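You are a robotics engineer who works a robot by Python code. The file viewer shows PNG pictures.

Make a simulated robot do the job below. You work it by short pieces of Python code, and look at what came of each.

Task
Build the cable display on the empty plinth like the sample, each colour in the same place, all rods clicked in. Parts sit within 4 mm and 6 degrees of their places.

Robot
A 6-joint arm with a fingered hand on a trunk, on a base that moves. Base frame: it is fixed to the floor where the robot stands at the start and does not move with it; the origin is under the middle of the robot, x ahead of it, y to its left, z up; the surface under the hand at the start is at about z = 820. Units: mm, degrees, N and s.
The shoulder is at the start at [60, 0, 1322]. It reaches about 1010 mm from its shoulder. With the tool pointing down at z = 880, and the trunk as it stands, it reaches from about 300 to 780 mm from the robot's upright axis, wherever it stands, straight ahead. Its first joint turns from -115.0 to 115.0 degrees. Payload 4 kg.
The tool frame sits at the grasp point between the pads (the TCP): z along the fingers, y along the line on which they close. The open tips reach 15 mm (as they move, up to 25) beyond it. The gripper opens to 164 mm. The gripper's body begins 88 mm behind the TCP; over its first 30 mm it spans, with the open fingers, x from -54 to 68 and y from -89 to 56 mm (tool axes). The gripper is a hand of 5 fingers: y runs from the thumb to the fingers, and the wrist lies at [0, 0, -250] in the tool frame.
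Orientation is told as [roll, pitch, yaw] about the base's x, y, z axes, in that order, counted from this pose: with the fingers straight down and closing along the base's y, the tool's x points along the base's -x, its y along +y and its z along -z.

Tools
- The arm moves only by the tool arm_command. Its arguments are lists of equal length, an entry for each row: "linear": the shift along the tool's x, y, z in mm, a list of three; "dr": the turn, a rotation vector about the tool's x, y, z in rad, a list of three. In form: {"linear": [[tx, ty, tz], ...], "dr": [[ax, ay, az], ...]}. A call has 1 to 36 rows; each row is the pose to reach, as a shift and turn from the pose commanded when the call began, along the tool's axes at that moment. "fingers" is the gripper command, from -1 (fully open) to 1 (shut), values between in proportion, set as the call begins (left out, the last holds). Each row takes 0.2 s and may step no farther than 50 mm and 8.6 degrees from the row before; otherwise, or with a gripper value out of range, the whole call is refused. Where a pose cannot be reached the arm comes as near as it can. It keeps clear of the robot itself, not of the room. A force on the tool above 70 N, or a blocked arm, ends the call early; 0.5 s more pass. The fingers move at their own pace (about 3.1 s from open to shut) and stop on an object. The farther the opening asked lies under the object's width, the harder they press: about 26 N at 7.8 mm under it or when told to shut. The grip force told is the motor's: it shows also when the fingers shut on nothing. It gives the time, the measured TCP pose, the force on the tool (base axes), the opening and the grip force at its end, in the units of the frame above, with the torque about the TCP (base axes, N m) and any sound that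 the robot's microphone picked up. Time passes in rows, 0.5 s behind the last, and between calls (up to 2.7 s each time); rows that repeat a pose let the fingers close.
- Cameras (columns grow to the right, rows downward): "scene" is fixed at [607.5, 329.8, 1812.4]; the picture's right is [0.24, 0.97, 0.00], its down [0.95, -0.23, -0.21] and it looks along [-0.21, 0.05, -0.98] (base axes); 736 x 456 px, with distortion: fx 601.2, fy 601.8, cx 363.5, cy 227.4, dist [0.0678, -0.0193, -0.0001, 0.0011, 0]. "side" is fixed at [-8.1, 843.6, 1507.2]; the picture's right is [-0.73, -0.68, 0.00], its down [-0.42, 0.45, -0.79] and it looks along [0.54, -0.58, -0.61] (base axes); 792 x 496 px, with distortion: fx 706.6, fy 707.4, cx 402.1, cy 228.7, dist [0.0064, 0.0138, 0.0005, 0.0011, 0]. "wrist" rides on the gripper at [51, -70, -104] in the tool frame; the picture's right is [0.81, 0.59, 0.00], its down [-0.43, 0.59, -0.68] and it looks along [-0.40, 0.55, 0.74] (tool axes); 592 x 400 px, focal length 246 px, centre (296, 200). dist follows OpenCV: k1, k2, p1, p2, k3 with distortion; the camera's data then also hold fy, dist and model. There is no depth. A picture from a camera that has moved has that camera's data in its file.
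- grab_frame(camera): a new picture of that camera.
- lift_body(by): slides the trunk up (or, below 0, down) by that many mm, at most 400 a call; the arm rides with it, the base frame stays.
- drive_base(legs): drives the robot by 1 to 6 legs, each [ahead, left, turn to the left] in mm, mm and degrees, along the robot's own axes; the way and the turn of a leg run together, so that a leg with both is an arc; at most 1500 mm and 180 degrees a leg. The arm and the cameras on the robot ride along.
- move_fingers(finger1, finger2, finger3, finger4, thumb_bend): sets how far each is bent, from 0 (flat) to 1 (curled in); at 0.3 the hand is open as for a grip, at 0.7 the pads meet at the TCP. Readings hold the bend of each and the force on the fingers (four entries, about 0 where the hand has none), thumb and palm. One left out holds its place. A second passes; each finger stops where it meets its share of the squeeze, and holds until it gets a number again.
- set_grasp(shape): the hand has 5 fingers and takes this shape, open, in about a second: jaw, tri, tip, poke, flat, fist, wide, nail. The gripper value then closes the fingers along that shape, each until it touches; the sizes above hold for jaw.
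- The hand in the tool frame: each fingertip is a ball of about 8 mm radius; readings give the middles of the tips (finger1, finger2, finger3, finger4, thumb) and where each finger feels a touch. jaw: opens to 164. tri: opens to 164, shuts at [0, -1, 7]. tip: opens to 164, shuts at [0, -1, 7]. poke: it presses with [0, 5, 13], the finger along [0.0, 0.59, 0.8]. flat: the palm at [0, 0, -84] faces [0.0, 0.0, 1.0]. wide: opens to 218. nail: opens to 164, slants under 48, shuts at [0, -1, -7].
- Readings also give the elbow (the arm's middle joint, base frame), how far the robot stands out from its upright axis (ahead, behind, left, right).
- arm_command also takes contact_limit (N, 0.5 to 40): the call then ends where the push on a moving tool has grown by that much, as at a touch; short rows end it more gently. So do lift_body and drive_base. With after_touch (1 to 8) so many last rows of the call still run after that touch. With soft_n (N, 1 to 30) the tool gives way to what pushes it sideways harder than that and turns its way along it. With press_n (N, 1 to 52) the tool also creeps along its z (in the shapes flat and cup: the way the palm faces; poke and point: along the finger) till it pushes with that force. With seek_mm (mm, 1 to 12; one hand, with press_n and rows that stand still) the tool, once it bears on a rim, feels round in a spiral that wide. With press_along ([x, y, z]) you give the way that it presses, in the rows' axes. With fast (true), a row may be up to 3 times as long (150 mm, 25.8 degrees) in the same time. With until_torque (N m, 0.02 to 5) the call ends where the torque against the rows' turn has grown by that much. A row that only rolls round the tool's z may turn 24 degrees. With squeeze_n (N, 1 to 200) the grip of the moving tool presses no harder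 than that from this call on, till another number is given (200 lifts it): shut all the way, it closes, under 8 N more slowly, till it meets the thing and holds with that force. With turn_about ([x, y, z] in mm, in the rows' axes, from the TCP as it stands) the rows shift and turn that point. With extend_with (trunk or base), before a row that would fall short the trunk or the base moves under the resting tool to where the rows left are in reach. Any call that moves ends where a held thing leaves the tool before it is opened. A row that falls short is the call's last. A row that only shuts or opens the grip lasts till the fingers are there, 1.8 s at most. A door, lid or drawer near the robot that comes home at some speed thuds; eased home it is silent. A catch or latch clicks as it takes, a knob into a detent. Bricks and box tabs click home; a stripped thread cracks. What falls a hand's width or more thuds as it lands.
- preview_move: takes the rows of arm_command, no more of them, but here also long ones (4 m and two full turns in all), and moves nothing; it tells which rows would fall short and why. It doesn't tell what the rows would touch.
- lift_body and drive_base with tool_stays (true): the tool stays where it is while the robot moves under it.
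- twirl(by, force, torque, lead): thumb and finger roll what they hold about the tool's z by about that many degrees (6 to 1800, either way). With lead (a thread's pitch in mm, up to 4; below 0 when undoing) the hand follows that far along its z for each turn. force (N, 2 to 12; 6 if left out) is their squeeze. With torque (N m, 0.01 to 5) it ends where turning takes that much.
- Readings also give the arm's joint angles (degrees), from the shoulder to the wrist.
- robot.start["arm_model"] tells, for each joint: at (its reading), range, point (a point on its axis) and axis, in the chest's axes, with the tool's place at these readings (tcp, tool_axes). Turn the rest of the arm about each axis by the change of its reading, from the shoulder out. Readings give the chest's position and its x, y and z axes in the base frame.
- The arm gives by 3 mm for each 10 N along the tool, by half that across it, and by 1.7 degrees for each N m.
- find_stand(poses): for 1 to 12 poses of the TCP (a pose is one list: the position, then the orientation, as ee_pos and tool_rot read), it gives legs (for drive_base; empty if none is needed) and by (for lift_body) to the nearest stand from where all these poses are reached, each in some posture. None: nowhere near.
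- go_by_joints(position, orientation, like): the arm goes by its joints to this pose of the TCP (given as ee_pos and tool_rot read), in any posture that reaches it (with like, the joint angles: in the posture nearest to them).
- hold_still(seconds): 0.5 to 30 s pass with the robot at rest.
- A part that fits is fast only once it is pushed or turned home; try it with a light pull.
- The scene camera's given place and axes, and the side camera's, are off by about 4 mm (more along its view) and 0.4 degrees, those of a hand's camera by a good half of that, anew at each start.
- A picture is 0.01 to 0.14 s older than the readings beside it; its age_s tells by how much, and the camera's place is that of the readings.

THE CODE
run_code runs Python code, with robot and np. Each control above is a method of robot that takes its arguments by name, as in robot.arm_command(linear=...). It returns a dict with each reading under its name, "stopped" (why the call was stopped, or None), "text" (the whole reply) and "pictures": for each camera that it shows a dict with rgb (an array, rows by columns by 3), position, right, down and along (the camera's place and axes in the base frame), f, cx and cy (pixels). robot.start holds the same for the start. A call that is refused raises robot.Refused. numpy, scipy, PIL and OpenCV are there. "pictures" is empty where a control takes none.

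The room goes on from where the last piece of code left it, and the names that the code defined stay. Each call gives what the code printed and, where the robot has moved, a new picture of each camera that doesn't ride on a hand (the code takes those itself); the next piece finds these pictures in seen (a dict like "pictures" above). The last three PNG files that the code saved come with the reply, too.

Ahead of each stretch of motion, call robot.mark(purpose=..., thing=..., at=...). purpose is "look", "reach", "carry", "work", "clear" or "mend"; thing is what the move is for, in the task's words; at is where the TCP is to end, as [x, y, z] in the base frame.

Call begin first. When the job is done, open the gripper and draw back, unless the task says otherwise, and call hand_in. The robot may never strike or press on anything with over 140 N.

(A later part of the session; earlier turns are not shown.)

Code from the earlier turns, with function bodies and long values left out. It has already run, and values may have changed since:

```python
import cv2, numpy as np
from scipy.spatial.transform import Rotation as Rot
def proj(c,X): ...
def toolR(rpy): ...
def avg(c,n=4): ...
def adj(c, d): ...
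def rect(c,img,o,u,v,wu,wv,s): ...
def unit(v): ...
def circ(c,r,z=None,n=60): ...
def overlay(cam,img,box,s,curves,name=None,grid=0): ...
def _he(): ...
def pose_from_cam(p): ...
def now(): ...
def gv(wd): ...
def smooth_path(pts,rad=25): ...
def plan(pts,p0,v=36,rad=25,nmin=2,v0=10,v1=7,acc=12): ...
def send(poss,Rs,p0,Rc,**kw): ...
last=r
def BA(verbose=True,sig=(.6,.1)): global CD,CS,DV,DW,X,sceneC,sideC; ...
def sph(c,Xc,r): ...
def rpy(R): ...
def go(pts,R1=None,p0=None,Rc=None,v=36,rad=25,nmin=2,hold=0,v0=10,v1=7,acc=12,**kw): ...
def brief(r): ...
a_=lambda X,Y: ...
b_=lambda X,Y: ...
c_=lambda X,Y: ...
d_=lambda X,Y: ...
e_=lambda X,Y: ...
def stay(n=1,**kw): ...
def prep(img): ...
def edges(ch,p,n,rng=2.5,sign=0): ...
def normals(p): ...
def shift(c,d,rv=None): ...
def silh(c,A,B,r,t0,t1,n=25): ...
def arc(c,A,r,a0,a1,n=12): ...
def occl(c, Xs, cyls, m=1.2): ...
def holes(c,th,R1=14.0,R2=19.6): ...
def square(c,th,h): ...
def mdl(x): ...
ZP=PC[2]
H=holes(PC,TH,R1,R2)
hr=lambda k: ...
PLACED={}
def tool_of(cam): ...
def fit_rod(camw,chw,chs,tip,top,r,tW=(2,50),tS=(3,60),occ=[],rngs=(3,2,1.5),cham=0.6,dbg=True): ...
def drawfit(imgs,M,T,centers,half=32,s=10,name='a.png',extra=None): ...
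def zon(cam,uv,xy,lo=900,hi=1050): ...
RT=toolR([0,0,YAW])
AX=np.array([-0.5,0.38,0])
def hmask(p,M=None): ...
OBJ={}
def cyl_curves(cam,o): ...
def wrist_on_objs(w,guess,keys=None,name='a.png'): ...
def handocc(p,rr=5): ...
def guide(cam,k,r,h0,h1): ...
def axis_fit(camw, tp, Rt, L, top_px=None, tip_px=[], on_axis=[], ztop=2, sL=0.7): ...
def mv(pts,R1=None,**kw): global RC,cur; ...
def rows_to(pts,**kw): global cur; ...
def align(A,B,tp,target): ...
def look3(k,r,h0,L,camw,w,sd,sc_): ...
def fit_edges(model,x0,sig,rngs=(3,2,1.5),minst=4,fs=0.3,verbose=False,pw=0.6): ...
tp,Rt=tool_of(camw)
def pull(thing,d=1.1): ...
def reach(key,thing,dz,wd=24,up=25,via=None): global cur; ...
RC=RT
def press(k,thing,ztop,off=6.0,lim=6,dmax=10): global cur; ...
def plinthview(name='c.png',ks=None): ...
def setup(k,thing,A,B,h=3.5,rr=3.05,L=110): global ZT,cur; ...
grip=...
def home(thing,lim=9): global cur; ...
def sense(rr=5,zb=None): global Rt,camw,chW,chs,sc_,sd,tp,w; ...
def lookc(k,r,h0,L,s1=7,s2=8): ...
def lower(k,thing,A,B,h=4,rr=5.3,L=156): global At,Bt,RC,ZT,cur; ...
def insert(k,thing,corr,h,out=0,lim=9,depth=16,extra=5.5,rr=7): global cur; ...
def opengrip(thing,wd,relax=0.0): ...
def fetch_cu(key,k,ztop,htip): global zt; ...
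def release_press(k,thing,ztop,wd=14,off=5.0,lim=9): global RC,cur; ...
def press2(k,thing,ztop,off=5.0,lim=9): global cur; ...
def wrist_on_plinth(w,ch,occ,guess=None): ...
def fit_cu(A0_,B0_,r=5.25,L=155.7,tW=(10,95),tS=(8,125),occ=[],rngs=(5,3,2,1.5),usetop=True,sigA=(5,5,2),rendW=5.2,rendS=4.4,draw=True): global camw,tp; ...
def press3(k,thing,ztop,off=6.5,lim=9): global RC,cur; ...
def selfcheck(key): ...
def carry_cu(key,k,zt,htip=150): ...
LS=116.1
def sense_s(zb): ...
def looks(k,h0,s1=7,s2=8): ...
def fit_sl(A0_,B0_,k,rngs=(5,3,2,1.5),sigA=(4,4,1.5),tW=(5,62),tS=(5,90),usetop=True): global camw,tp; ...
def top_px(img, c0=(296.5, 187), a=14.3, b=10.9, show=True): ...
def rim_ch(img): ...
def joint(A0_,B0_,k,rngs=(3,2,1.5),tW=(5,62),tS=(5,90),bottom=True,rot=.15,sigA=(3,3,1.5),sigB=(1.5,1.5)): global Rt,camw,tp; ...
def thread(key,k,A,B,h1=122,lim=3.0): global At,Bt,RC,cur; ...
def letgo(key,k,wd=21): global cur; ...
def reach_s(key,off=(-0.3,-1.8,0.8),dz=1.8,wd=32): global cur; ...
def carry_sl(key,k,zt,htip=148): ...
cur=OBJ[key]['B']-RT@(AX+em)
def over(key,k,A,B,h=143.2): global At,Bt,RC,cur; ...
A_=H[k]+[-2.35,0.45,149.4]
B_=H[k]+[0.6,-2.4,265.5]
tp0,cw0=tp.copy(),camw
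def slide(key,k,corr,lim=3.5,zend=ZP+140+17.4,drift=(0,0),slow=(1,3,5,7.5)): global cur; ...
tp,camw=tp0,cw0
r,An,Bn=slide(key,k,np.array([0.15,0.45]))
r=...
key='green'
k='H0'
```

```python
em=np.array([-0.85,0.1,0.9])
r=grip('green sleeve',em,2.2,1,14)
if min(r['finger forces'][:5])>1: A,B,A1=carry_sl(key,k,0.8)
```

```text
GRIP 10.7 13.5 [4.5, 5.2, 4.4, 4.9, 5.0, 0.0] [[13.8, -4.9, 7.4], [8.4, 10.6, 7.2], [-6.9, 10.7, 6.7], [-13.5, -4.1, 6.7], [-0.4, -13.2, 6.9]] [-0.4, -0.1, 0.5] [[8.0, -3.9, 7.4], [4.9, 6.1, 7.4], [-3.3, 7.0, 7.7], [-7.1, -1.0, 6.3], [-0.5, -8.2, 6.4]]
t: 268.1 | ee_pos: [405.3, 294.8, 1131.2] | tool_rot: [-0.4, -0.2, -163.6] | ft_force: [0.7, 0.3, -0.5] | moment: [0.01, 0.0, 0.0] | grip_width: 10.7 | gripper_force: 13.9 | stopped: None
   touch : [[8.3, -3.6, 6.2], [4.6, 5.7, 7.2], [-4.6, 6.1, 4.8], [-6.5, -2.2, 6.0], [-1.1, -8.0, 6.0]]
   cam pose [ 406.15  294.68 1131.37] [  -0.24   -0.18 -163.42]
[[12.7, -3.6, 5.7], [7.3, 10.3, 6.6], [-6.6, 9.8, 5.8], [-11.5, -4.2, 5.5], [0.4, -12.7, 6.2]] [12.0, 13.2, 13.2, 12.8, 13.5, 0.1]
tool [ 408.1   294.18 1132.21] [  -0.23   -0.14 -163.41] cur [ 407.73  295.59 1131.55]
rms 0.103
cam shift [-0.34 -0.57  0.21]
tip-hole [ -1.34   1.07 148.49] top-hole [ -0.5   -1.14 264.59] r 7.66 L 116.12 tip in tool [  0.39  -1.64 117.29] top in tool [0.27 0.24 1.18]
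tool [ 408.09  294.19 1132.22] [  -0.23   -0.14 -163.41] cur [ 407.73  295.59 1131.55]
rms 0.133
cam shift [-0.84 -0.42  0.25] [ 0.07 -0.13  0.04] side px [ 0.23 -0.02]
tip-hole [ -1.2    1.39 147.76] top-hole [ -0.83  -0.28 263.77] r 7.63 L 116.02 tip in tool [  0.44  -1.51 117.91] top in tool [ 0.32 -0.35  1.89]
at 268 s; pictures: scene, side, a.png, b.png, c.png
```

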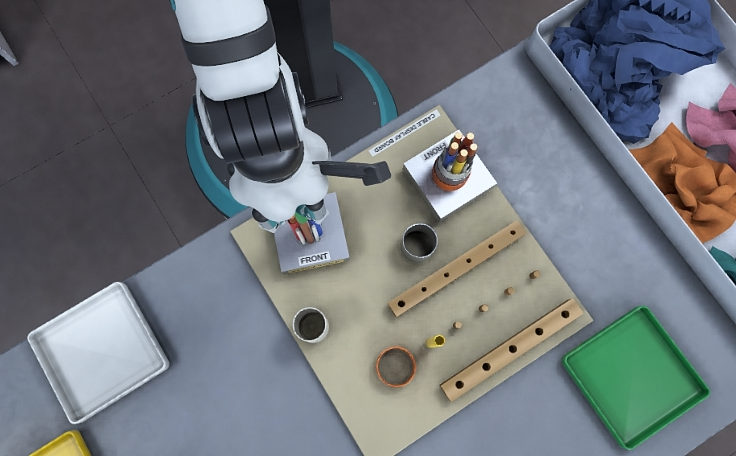

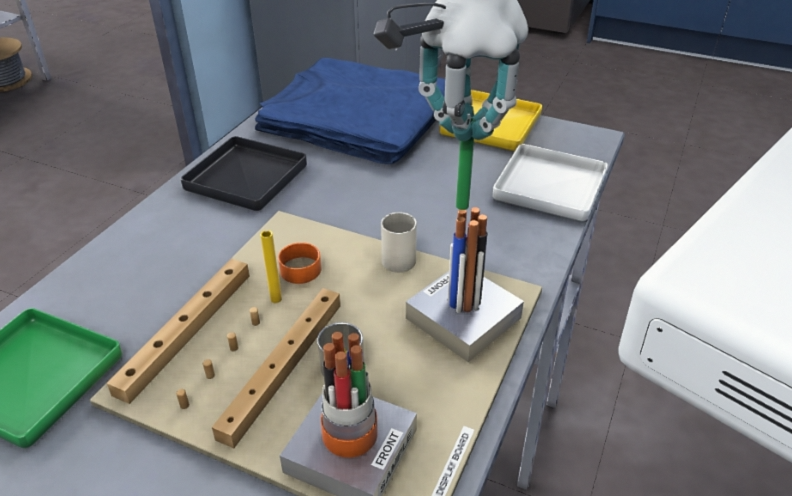

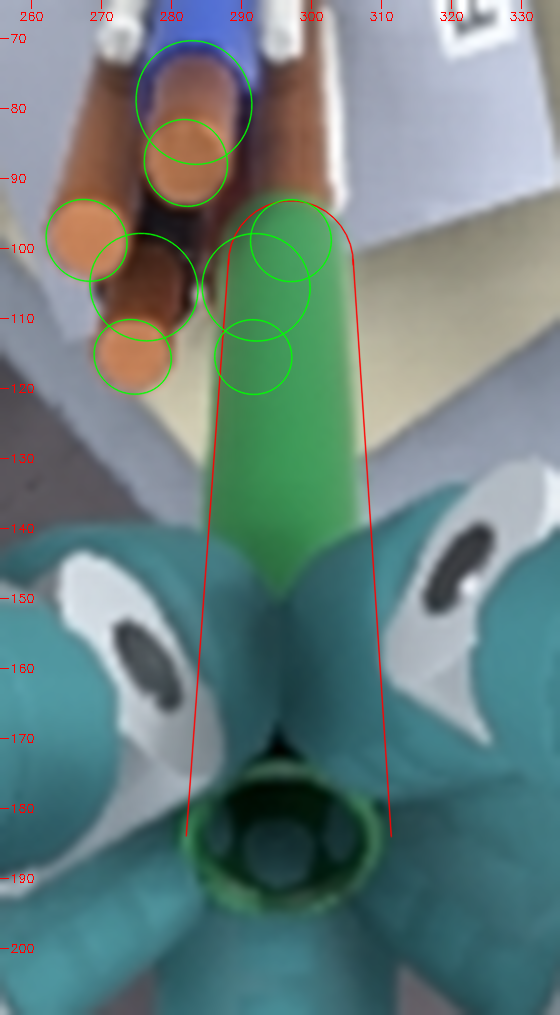

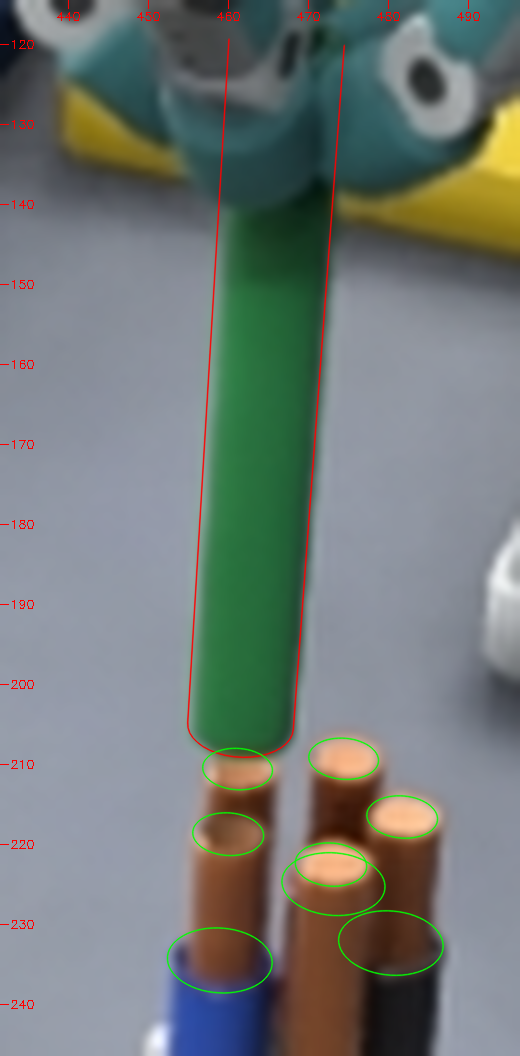

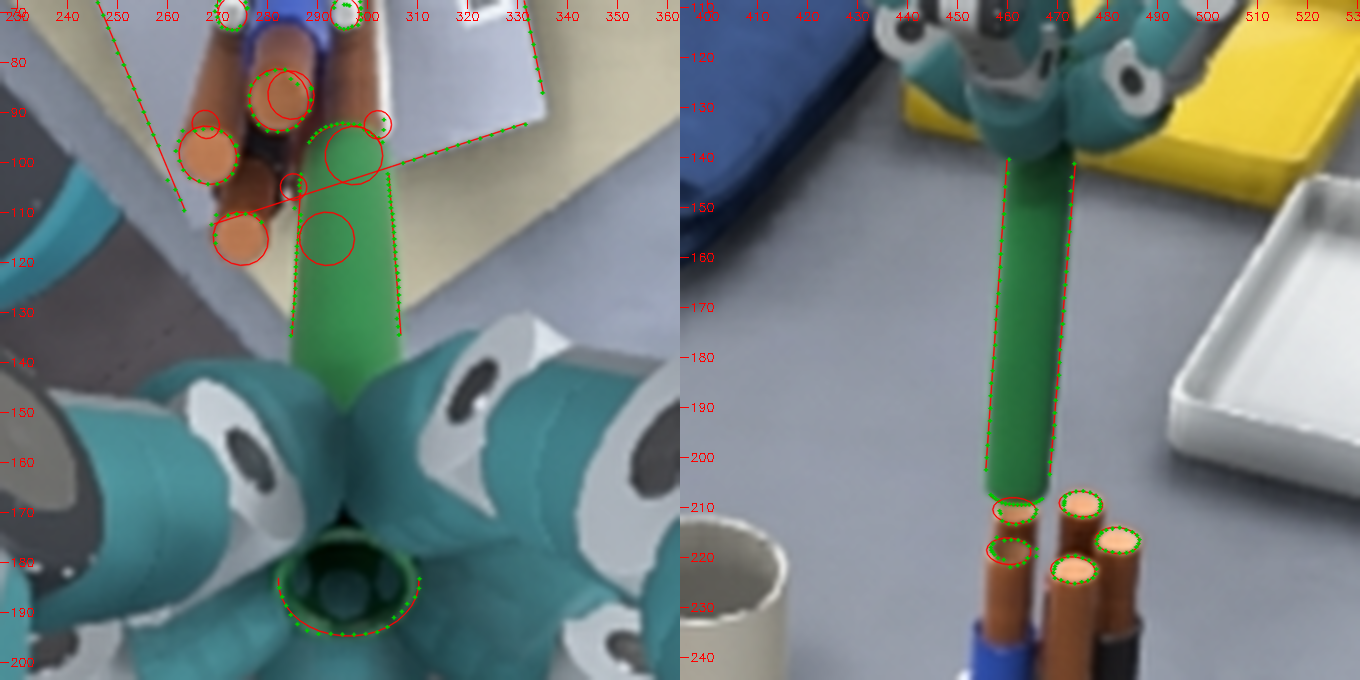

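```python
A_=H[k]+[-1.25,1.1,147.9]; B_=H[k]+[-0.7,-0.55,264.0]
r,An,Bn=thread(key,k,A_,B_)
```

```text
move [0.69 0.57 0.01] turn 0.8582313516931854
t: 270.4 | ee_pos: [406.0, 295.1, 1104.4] | tool_rot: [0.3, -0.1, -163.5] | ft_force: [-0.3, 0.2, -0.9] | moment: [0.0, 0.02, -0.01] | grip_width: 10.6 | gripper_force: 13.9 | stopped: None
   touch : [[8.0, -3.2, 5.9], [4.9, 5.5, 7.1], [-3.6, 5.6, 6.1], [-7.0, -1.7, 6.4], [-1.2, -8.1, 5.9]]
   cam pose [ 406.4   294.67 1105.89] [   0.52   -0.06 -163.33]
[12.1, 12.9, 13.0, 12.2, 13.2, 0.1]
tool [ 408.16  294.34 1105.74] [   0.52   -0.05 -163.32] cur [ 408.24  294.46 1106.43]
predicted tip-hole [ -0.28  -0.01 121.32] top-hole [ -0.08  -0.11 237.43]
at 270 s; pictures: scene, side, a.png, b.png
```

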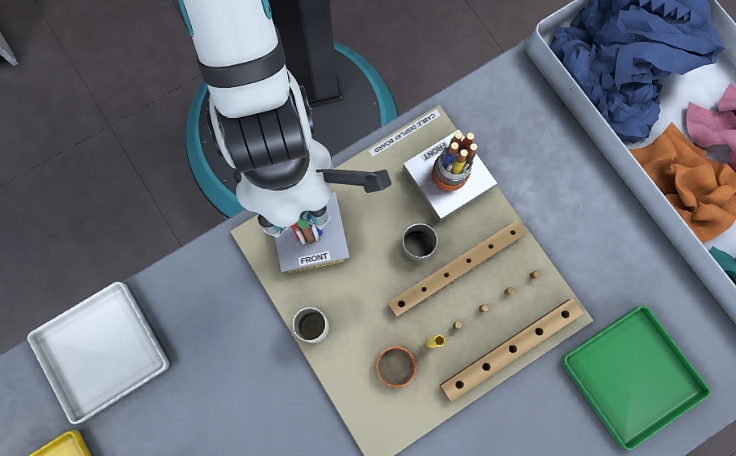

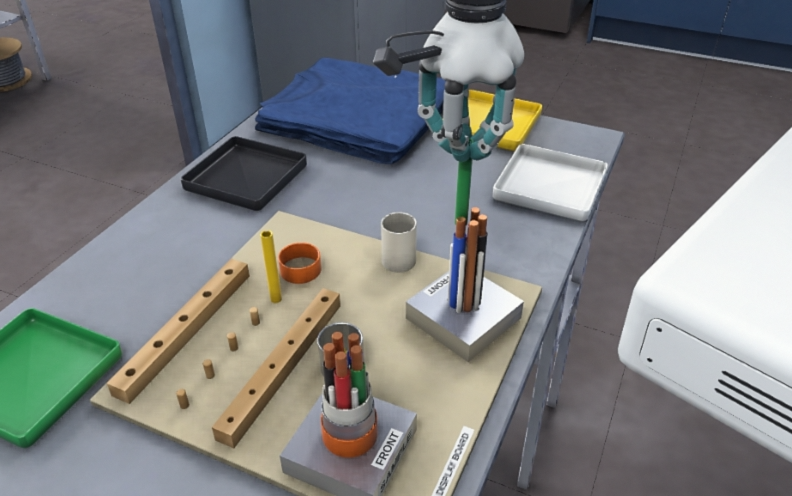

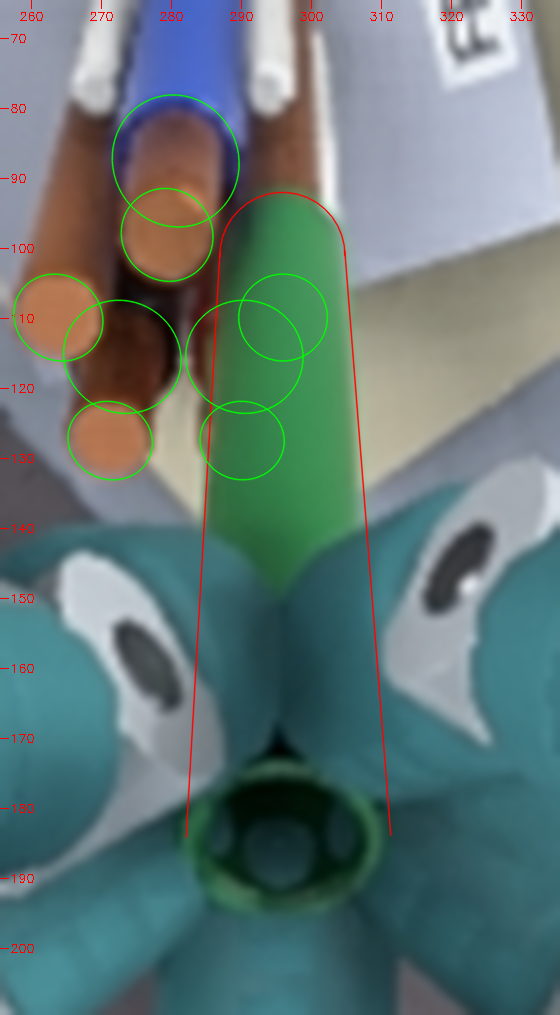

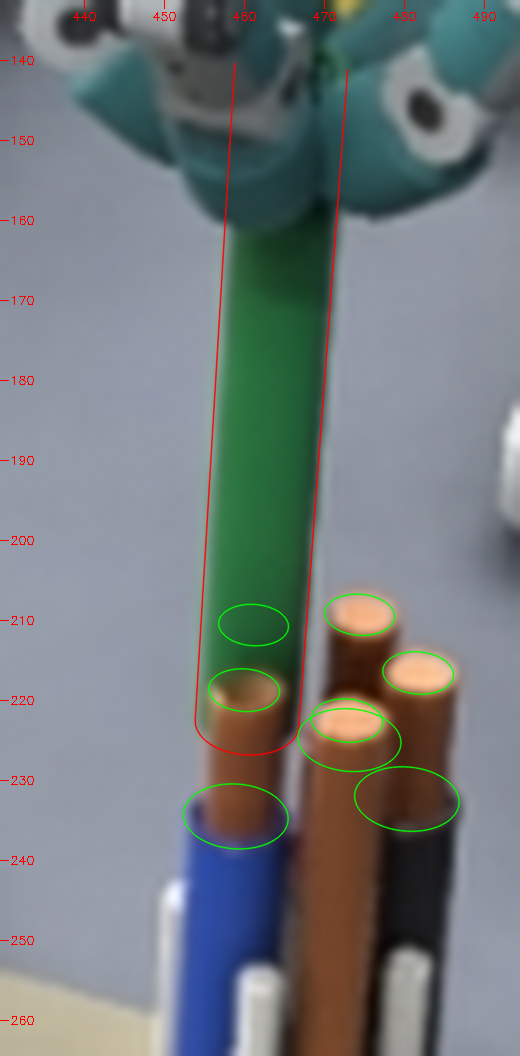

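```python
r,An,Bn=slide(key,k,np.array([0.5,0.1]),slow=(2,4.5,7,10),zend=ZP+140+17.6)
if not r['stopped'] and An[2]-ZP<45: r=letgo(key,k)
```

```text
t: 274.5 | ee_pos: [406.0, 294.4, 1023.7] | tool_rot: [0.4, -0.1, -163.5] | ft_force: [0.8, -0.1, 1.0] | moment: [0.01, 0.0, 0.0] | grip_width: 10.6 | gripper_force: 14.0 | stopped: None
   touch : [[7.9, -2.2, 5.5], [5.3, 6.4, 6.9], [-4.0, 6.2, 5.4], [-6.9, -1.9, 6.2], [0.0, -7.1, 6.3]]
   cam pose [ 406.18  293.7  1025.3 ] [   0.47   -0.02 -163.36]
[12.4, 13.3, 13.3, 11.8, 13.1, 0.1]
tool [ 407.95  294.05 1025.5 ] [   0.46   -0.03 -163.36] cur [ 408.66  294.44 1024.25]
predicted tip-hole [-0.48 -0.19 41.07] top-hole [ -0.29  -0.4  157.19]
OPEN 21.1 [0.5, 0.0, 0.2] None None
tool [ 407.76  294.25 1025.55] [   0.44   -0.05 -163.36] cur [ 407.95  294.05 1025.5 ]
at 276 s; pictures: scene, side, a.png, b.png
```

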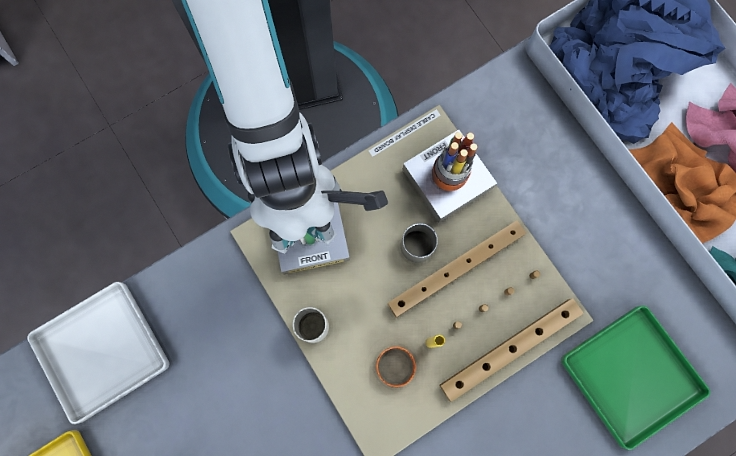

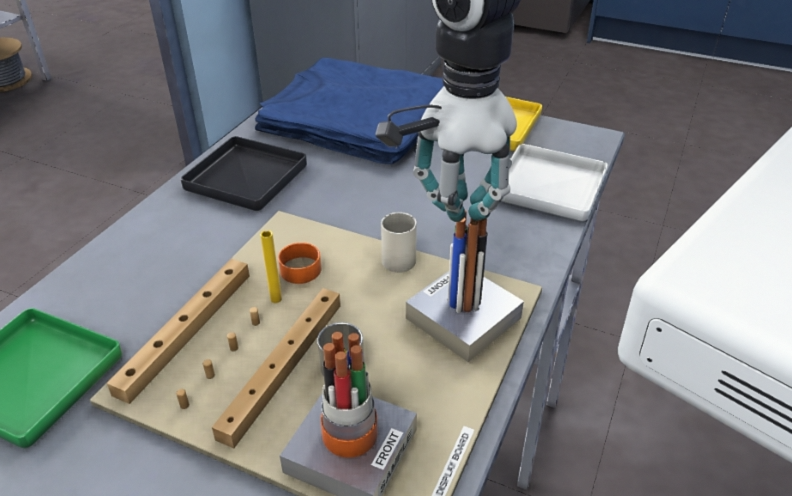

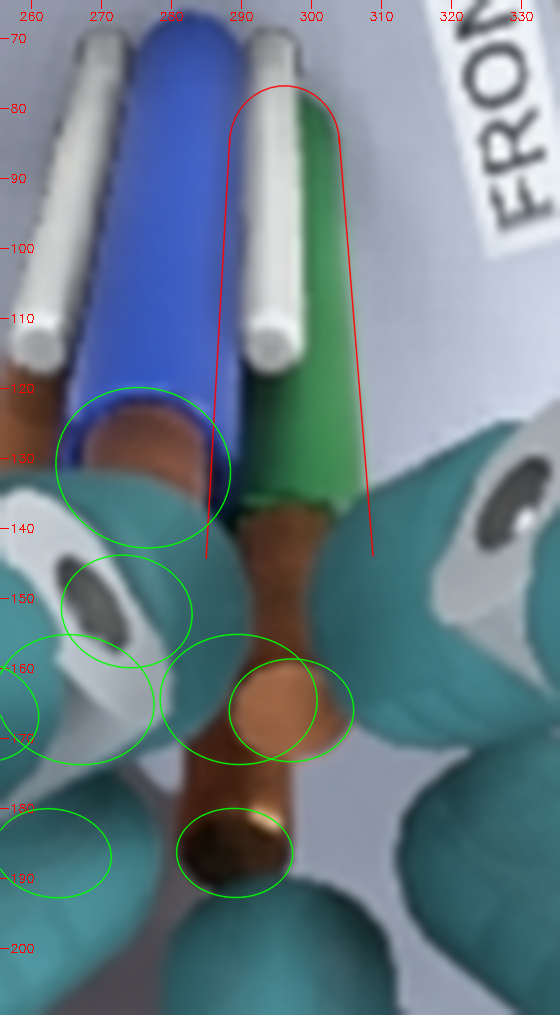

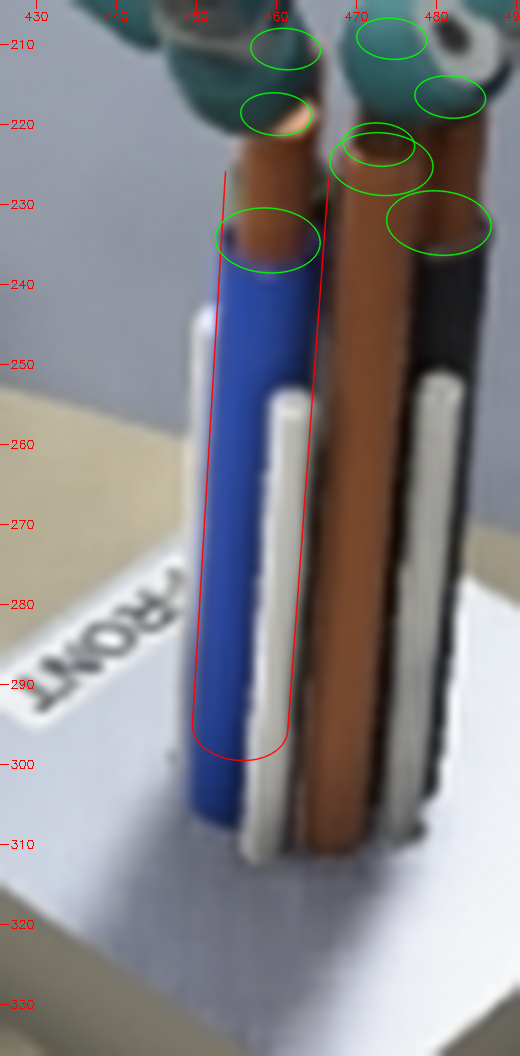

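```python
PLACED['s'+k]=(H[k][0],H[k][1],ZP,ZP+LS,7.9)
key='yellow';k='H2'
e=reach_s(key,off=(-0.4,-1.6,0.3)); print(last.get('heard')); plinthview('c.png'); e2=selfcheck(key)
```

```text
t: 278.8 | ee_pos: [606.3, 441.8, 947.9] | tool_rot: [-0.3, -0.2, -163.6] | ft_force: [-0.6, -0.1, 1.2] | moment: [-0.02, -0.01, -0.02] | grip_width: 32.0 | gripper_force: 0.0 | stopped: None
   cam pose [608.13 441.64 950.02] [  -0.12   -0.18 -163.56]
rms 0.205
tool [607.84 442.34 946.56] [  -0.09   -0.19 -163.56] cur [609.86 441.28 949.8 ] top in tool [ 2.47  0.17 -1.14]
None
self: top in tool [ 2.57  0.03 -1.17] top px [299.74 187.74] readings z 1.7024984143071151 2.918738154098264
at 279 s; pictures: scene, side, a.png, b.png, c.png
```

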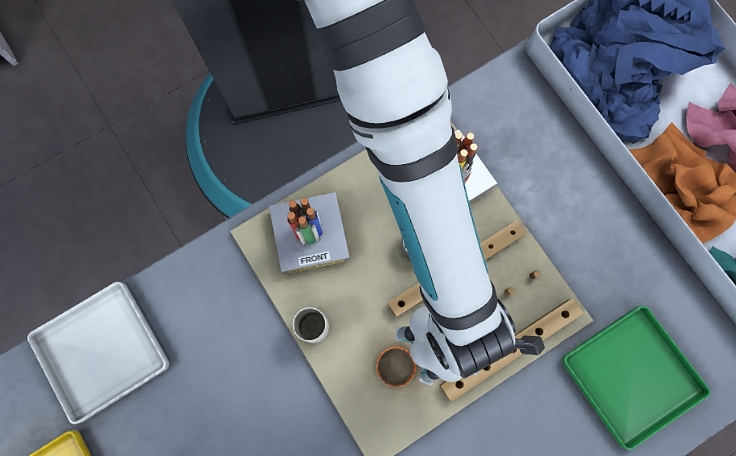

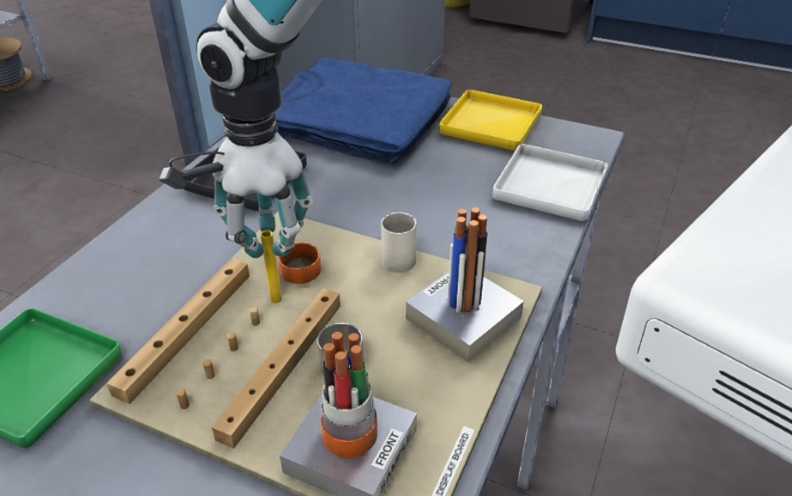

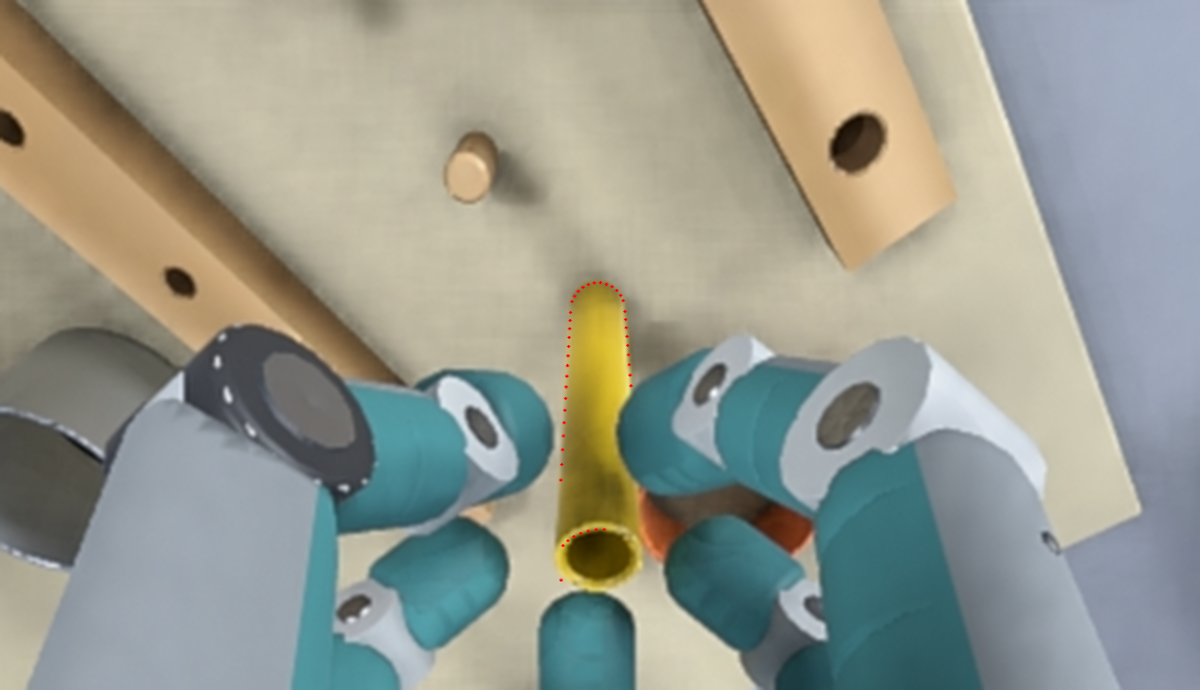

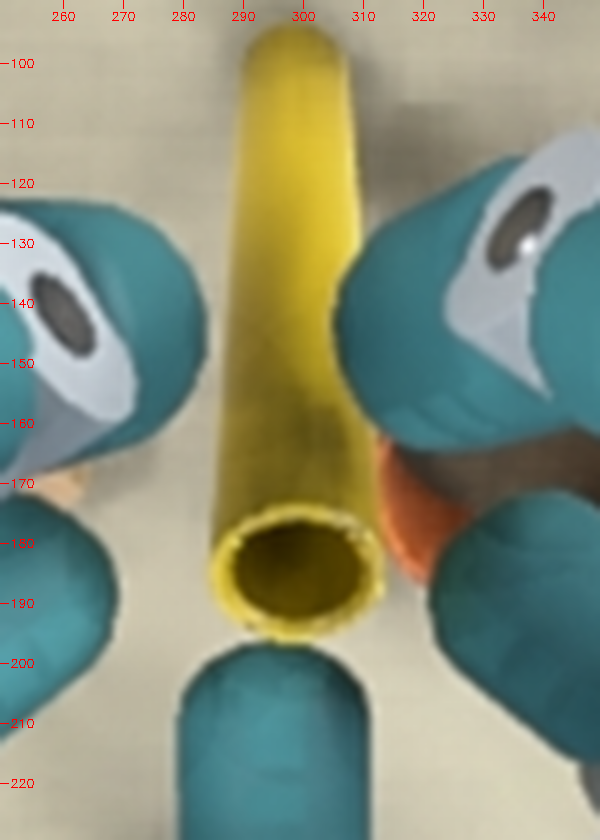

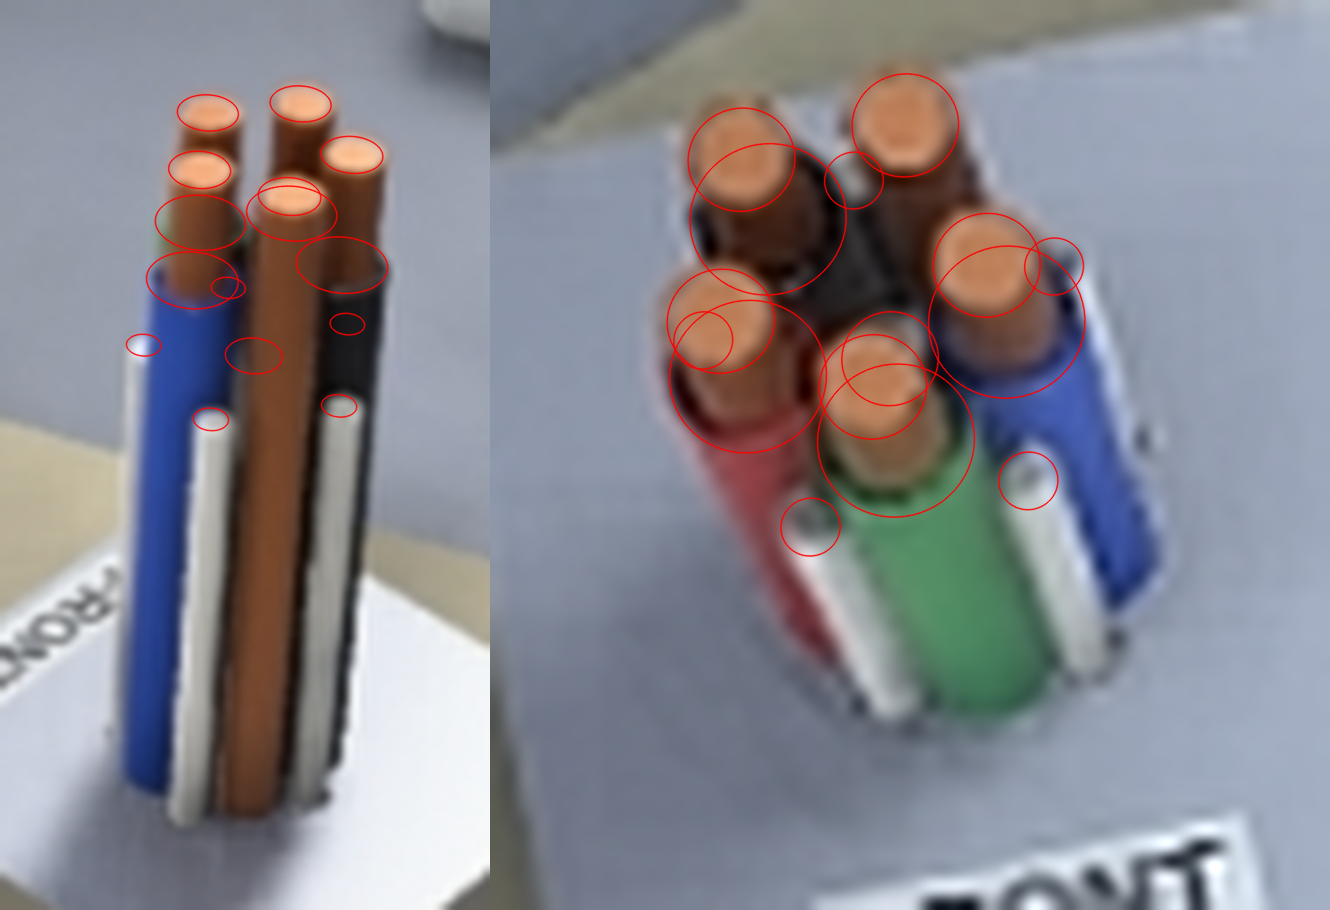

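```python
em=np.array([1.5,1.0,2.2]); cur=OBJ[key]['B']-RT@(AX+em); print(cur)
r=grip('yellow sleeve',em,2.2,1,14)
if min(r['finger forces'][:5])>1: A,B,A1=carry_sl(key,k,0.8)
```

```text
[608.54 443.41 949.9 ]
GRIP 12.9 9.9 [13.9, 12.7, 12.2, 13.3, 11.3, 0.0] [[13.0, -4.7, 5.4], [6.8, 9.7, 6.0], [-7.3, 10.0, 6.5], [-10.8, -2.4, 6.8], [-0.2, -13.6, 4.5]] [-0.5, -1.1, -0.5] [[8.1, -4.4, 5.5], [6.1, 5.9, 6.1], [-2.9, 6.3, 5.8], [-6.1, -2.4, 7.3], [-0.3, -8.0, 5.0]]
t: 284.6 | ee_pos: [382.1, 301.7, 1127.8] | tool_rot: [-0.3, -0.1, -163.6] | ft_force: [-0.3, -0.5, -0.8] | moment: [0.02, 0.02, 0.05] | grip_width: 11.8 | gripper_force: 13.8 | stopped: None
   touch : [[8.3, -3.9, 5.8], [5.0, 7.1, 6.6], [-4.0, 6.2, 6.4], [-6.2, -2.3, 6.1], [0.2, -7.8, 5.4]]
   cam pose [ 382.54  301.33 1129.01] [  -0.23   -0.1  -163.46]
[[13.0, -4.7, 5.4], [8.1, 11.5, 5.6], [-6.8, 9.7, 7.5], [-10.8, -2.4, 6.8], [-0.2, -13.6, 4.5]] [13.8, 12.3, 12.8, 13.4, 11.8, 0.0]
tool [ 383.72  300.91 1129.82] [  -0.21   -0.08 -163.45] cur [ 382.67  304.44 1131.55]
rms 0.169
cam shift [ 0.41  0.24 -0.14]
tip-hole [ -0.68   0.78 143.5 ] top-hole [ -0.3   -2.31 259.6 ] r 7.83 L 116.14 tip in tool [ -0.19  -2.88 119.55] top in tool [-0.86 -0.24  3.43]
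tool [ 383.72  300.91 1129.81] [  -0.21   -0.08 -163.45] cur [ 382.67  304.44 1131.55]
rms 0.139
cam shift [-0.17  0.07 -0.29] [-0.02 -0.02  0.04] side px [0.03 0.03]
tip-hole [ -1.09   0.75 142.92] top-hole [ -0.37  -1.33 259.02] r 7.74 L 116.12 tip in tool [ -0.1   -3.08 119.97] top in tool [-0.13 -1.26  3.87]
at 285 s; pictures: scene, side, a.png, b.png, c.png
```

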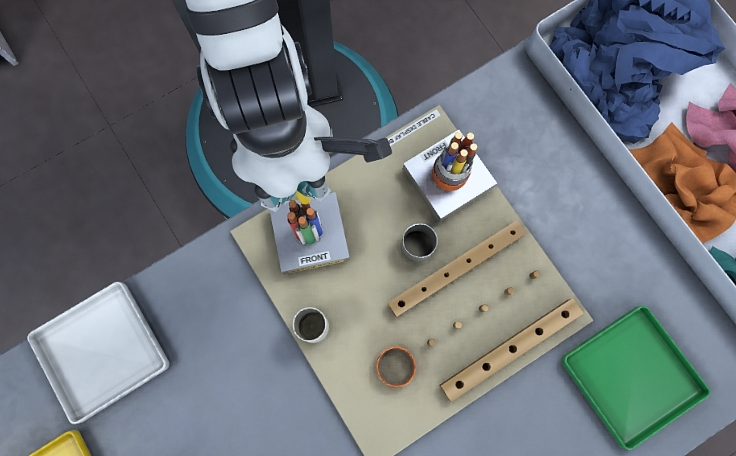

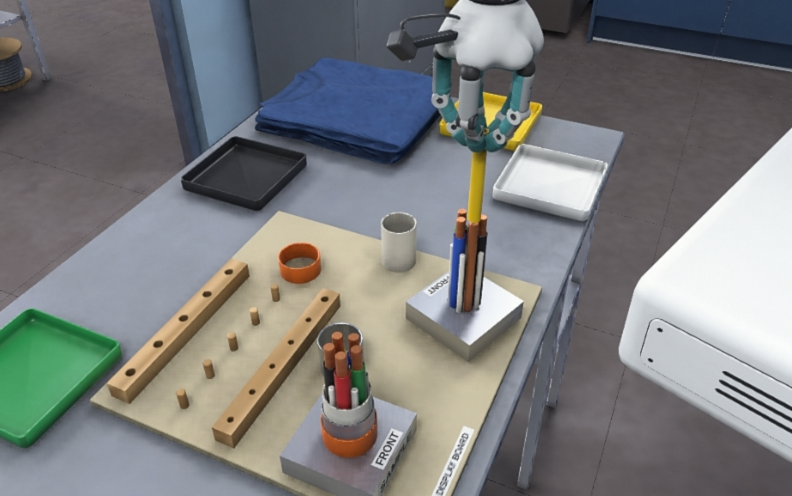

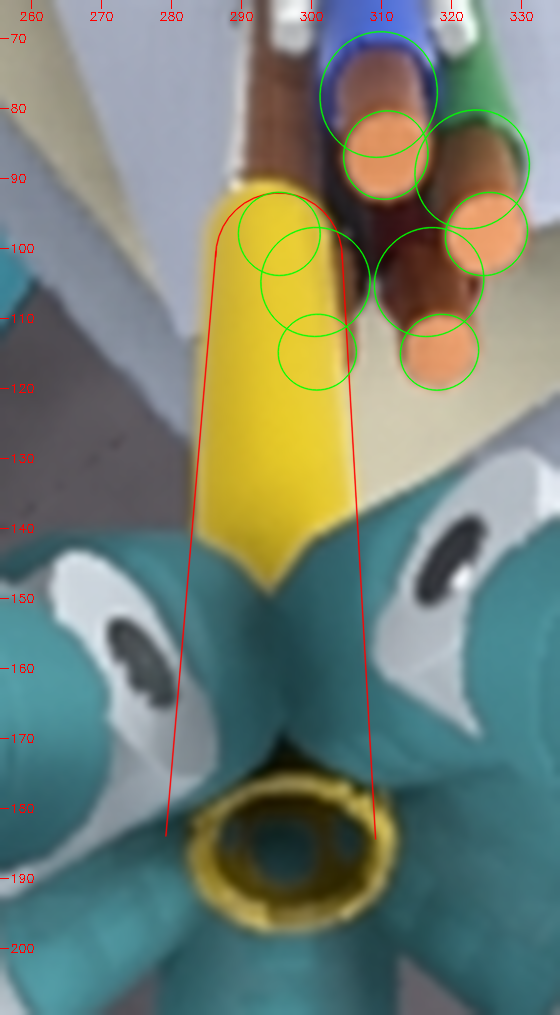

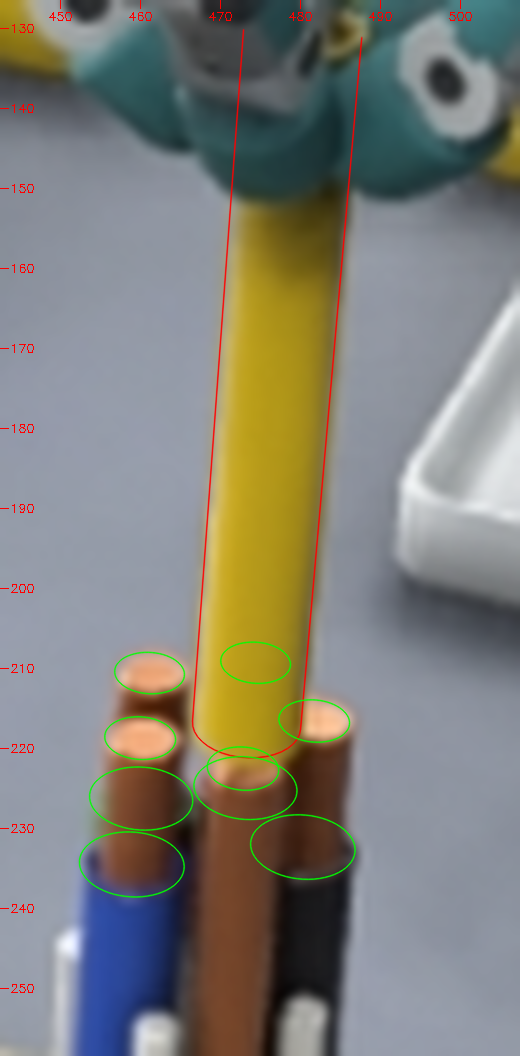

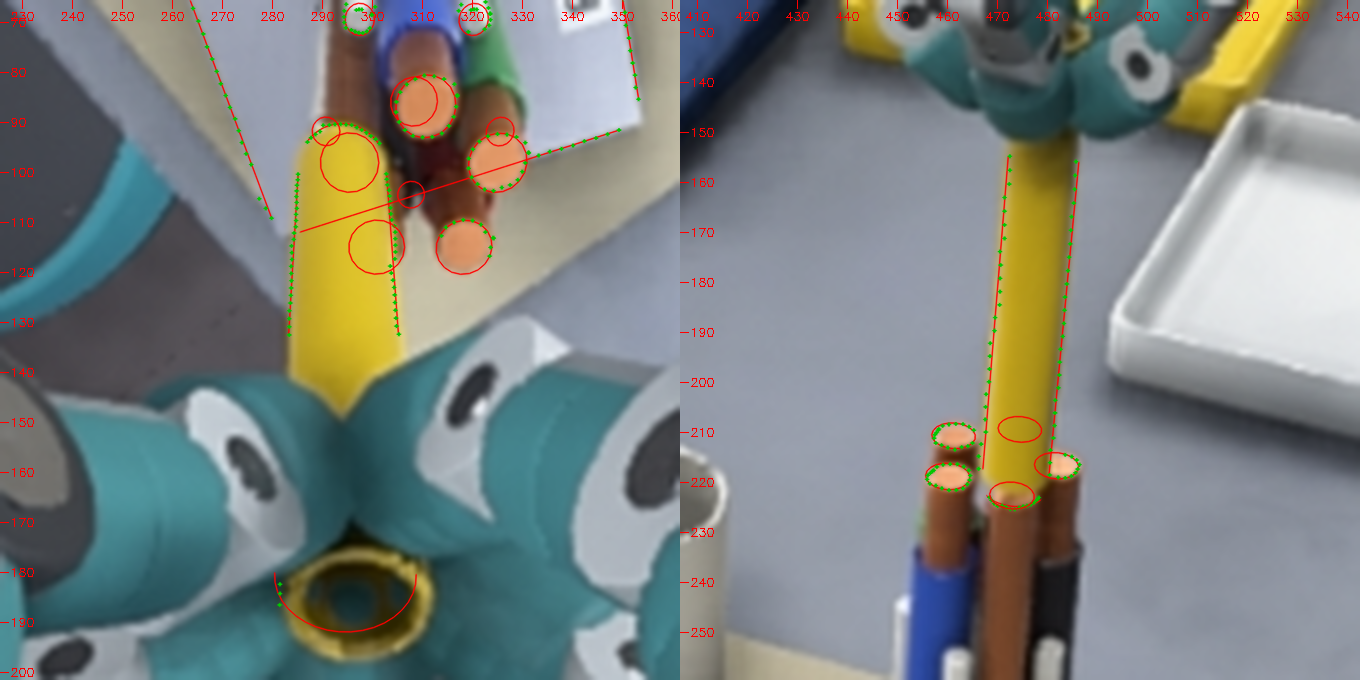

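```python
sense_s(ZP+146); tp0,cw0=tp.copy(),camw
B0=tp+Rt@np.array([.5,.5,1.0]); A0_=np.r_[H[k][:2]+[-1,1.2],B0[2]-LS]; print(B0-H[k])
A,B=fit_sl(A0_,B0,k,usetop=False,rngs=(2,1.5,1.2),sigA=(2,2,.25))
print(proj(camw,B))
```

```text
tool [ 383.72  300.91 1129.81] [  -0.21   -0.08 -163.45] cur [ 382.67  304.44 1131.55]
[  0.81  -2.88 262.16]
rms 0.166
cam shift [ 0.24 -0.67  0.18]
tip-hole [ -0.57   0.48 146.16] top-hole [ -0.03  -2.14 262.27] r 7.8 L 116.13 tip in tool [  0.27  -3.4  117.19] top in tool [-0.13 -1.16  1.08]
[[294.67 185.09]]
at 285 s; pictures: c.png
```

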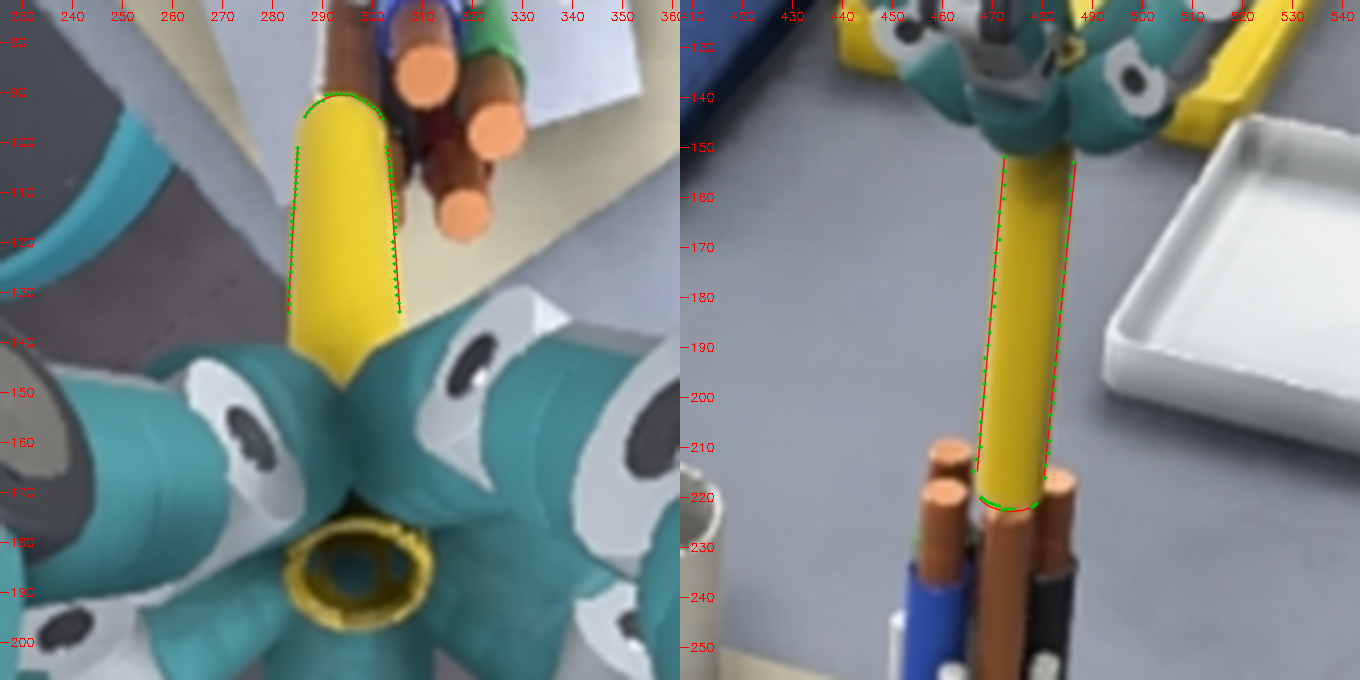

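```python
tp,camw=tp0+[-.2,-.3,0],cw0
A_=H[k]+[-0.95,0.65,146.1]; B_=H[k]+[0.4,-2.8,262.2]
An,Bn=over(key,k,A_,B_,h=143.2)
```

```text
move [-0.41  2.83 -2.84] turn 1.827366230148195
t: 285.5 | ee_pos: [382.1, 305.4, 1126.2] | tool_rot: [1.5, -0.1, -163.6] | ft_force: [-0.2, 1.1, -0.1] | moment: [0.02, 0.01, 0.01] | grip_width: 11.8 | gripper_force: 13.8 | stopped: None
   touch : [[8.3, -4.3, 5.5], [5.1, 6.2, 6.6], [-3.4, 6.7, 5.3], [-5.3, -1.0, 6.8], [0.0, -7.5, 4.5]]
   cam pose [ 383.72  306.69 1127.5 ] [   1.7     0.13 -163.4 ]
tool [ 384.38  305.22 1127.76] [   1.68    0.14 -163.38] cur [ 383.11  303.43 1126.97]
predicted tip-hole [  1.44   1.7  143.99] top-hole [  1.28   1.78 260.15]
at 285 s; pictures: scene, side, a.png, b.png
```

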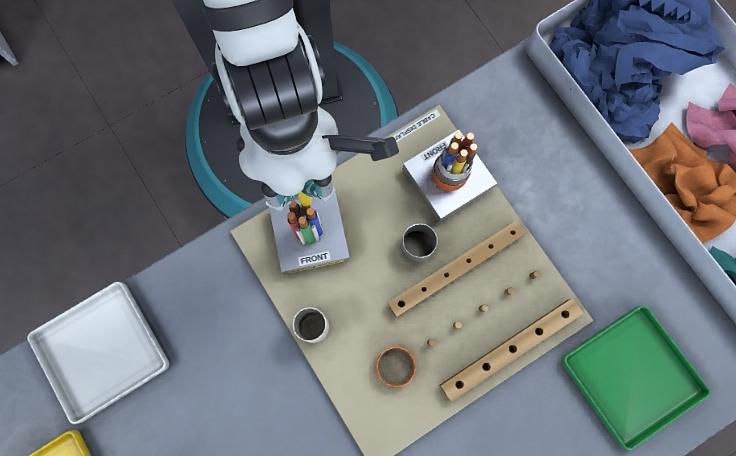

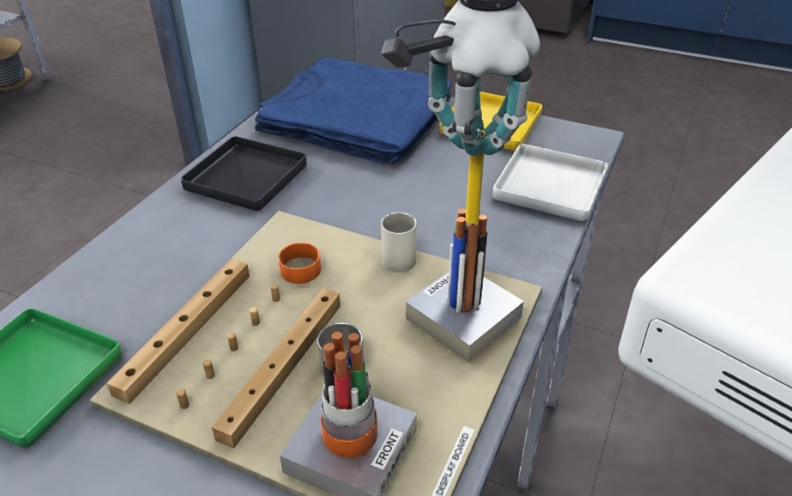

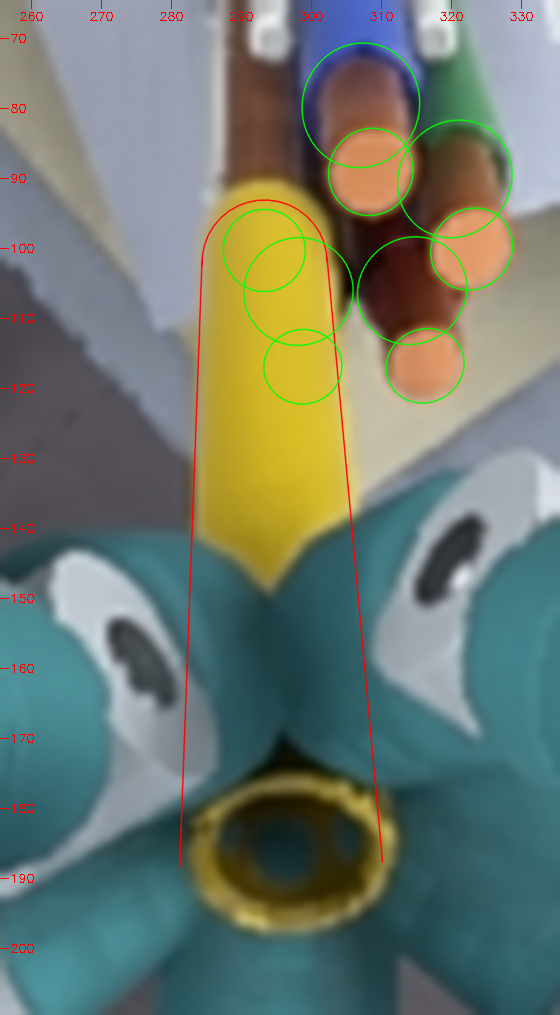

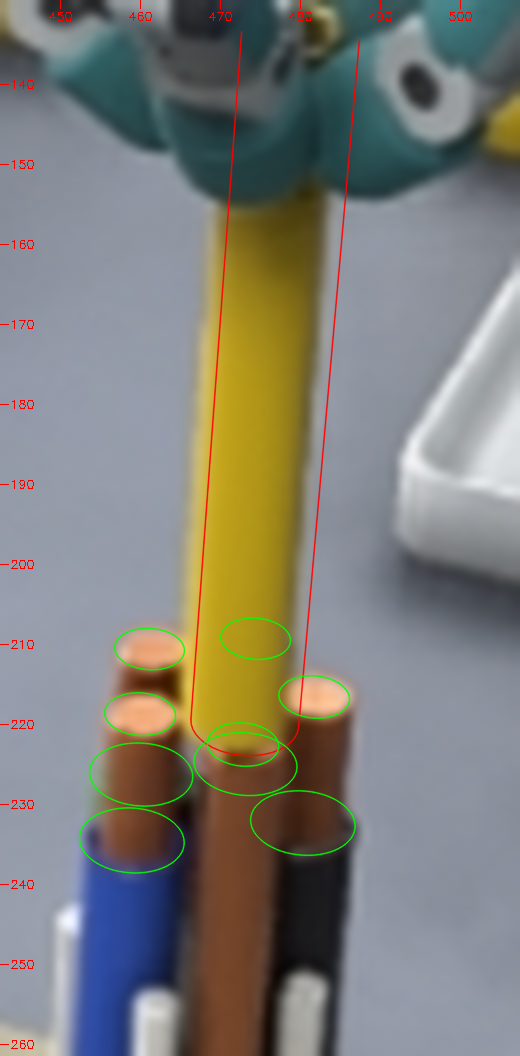

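```python
r,An,Bn=thread(key,k,An+[-.1,-.1,0],An+[-.1,-.1,LS])
```

```text
move [-1.34 -1.6   0.  ] turn 0.0
t: 287.2 | ee_pos: [379.9, 303.2, 1104.1] | tool_rot: [1.5, -0.1, -163.6] | ft_force: [0.5, 0.7, 0.0] | moment: [0.01, -0.01, 0.01] | grip_width: 11.7 | gripper_force: 9.5 | stopped: None
   touch : [[8.6, -4.2, 7.3], [5.3, 5.9, 5.8], [-4.1, 5.8, 7.3], [-6.4, -2.0, 6.8], [-0.8, -8.7, 6.0]]
   cam pose [ 381.02  303.3  1105.59] [   1.56    0.06 -163.4 ]
[10.6, 8.8, 9.3, 10.7, 7.5, 0.1]
tool [ 382.12  302.91 1106.37] [   1.57    0.08 -163.39] cur [ 383.04  303.62 1105.76]
predicted tip-hole [ -1.09  -0.52 122.61] top-hole [ -0.92  -0.7  238.71]
at 287 s; pictures: scene, side, a.png, b.png
```

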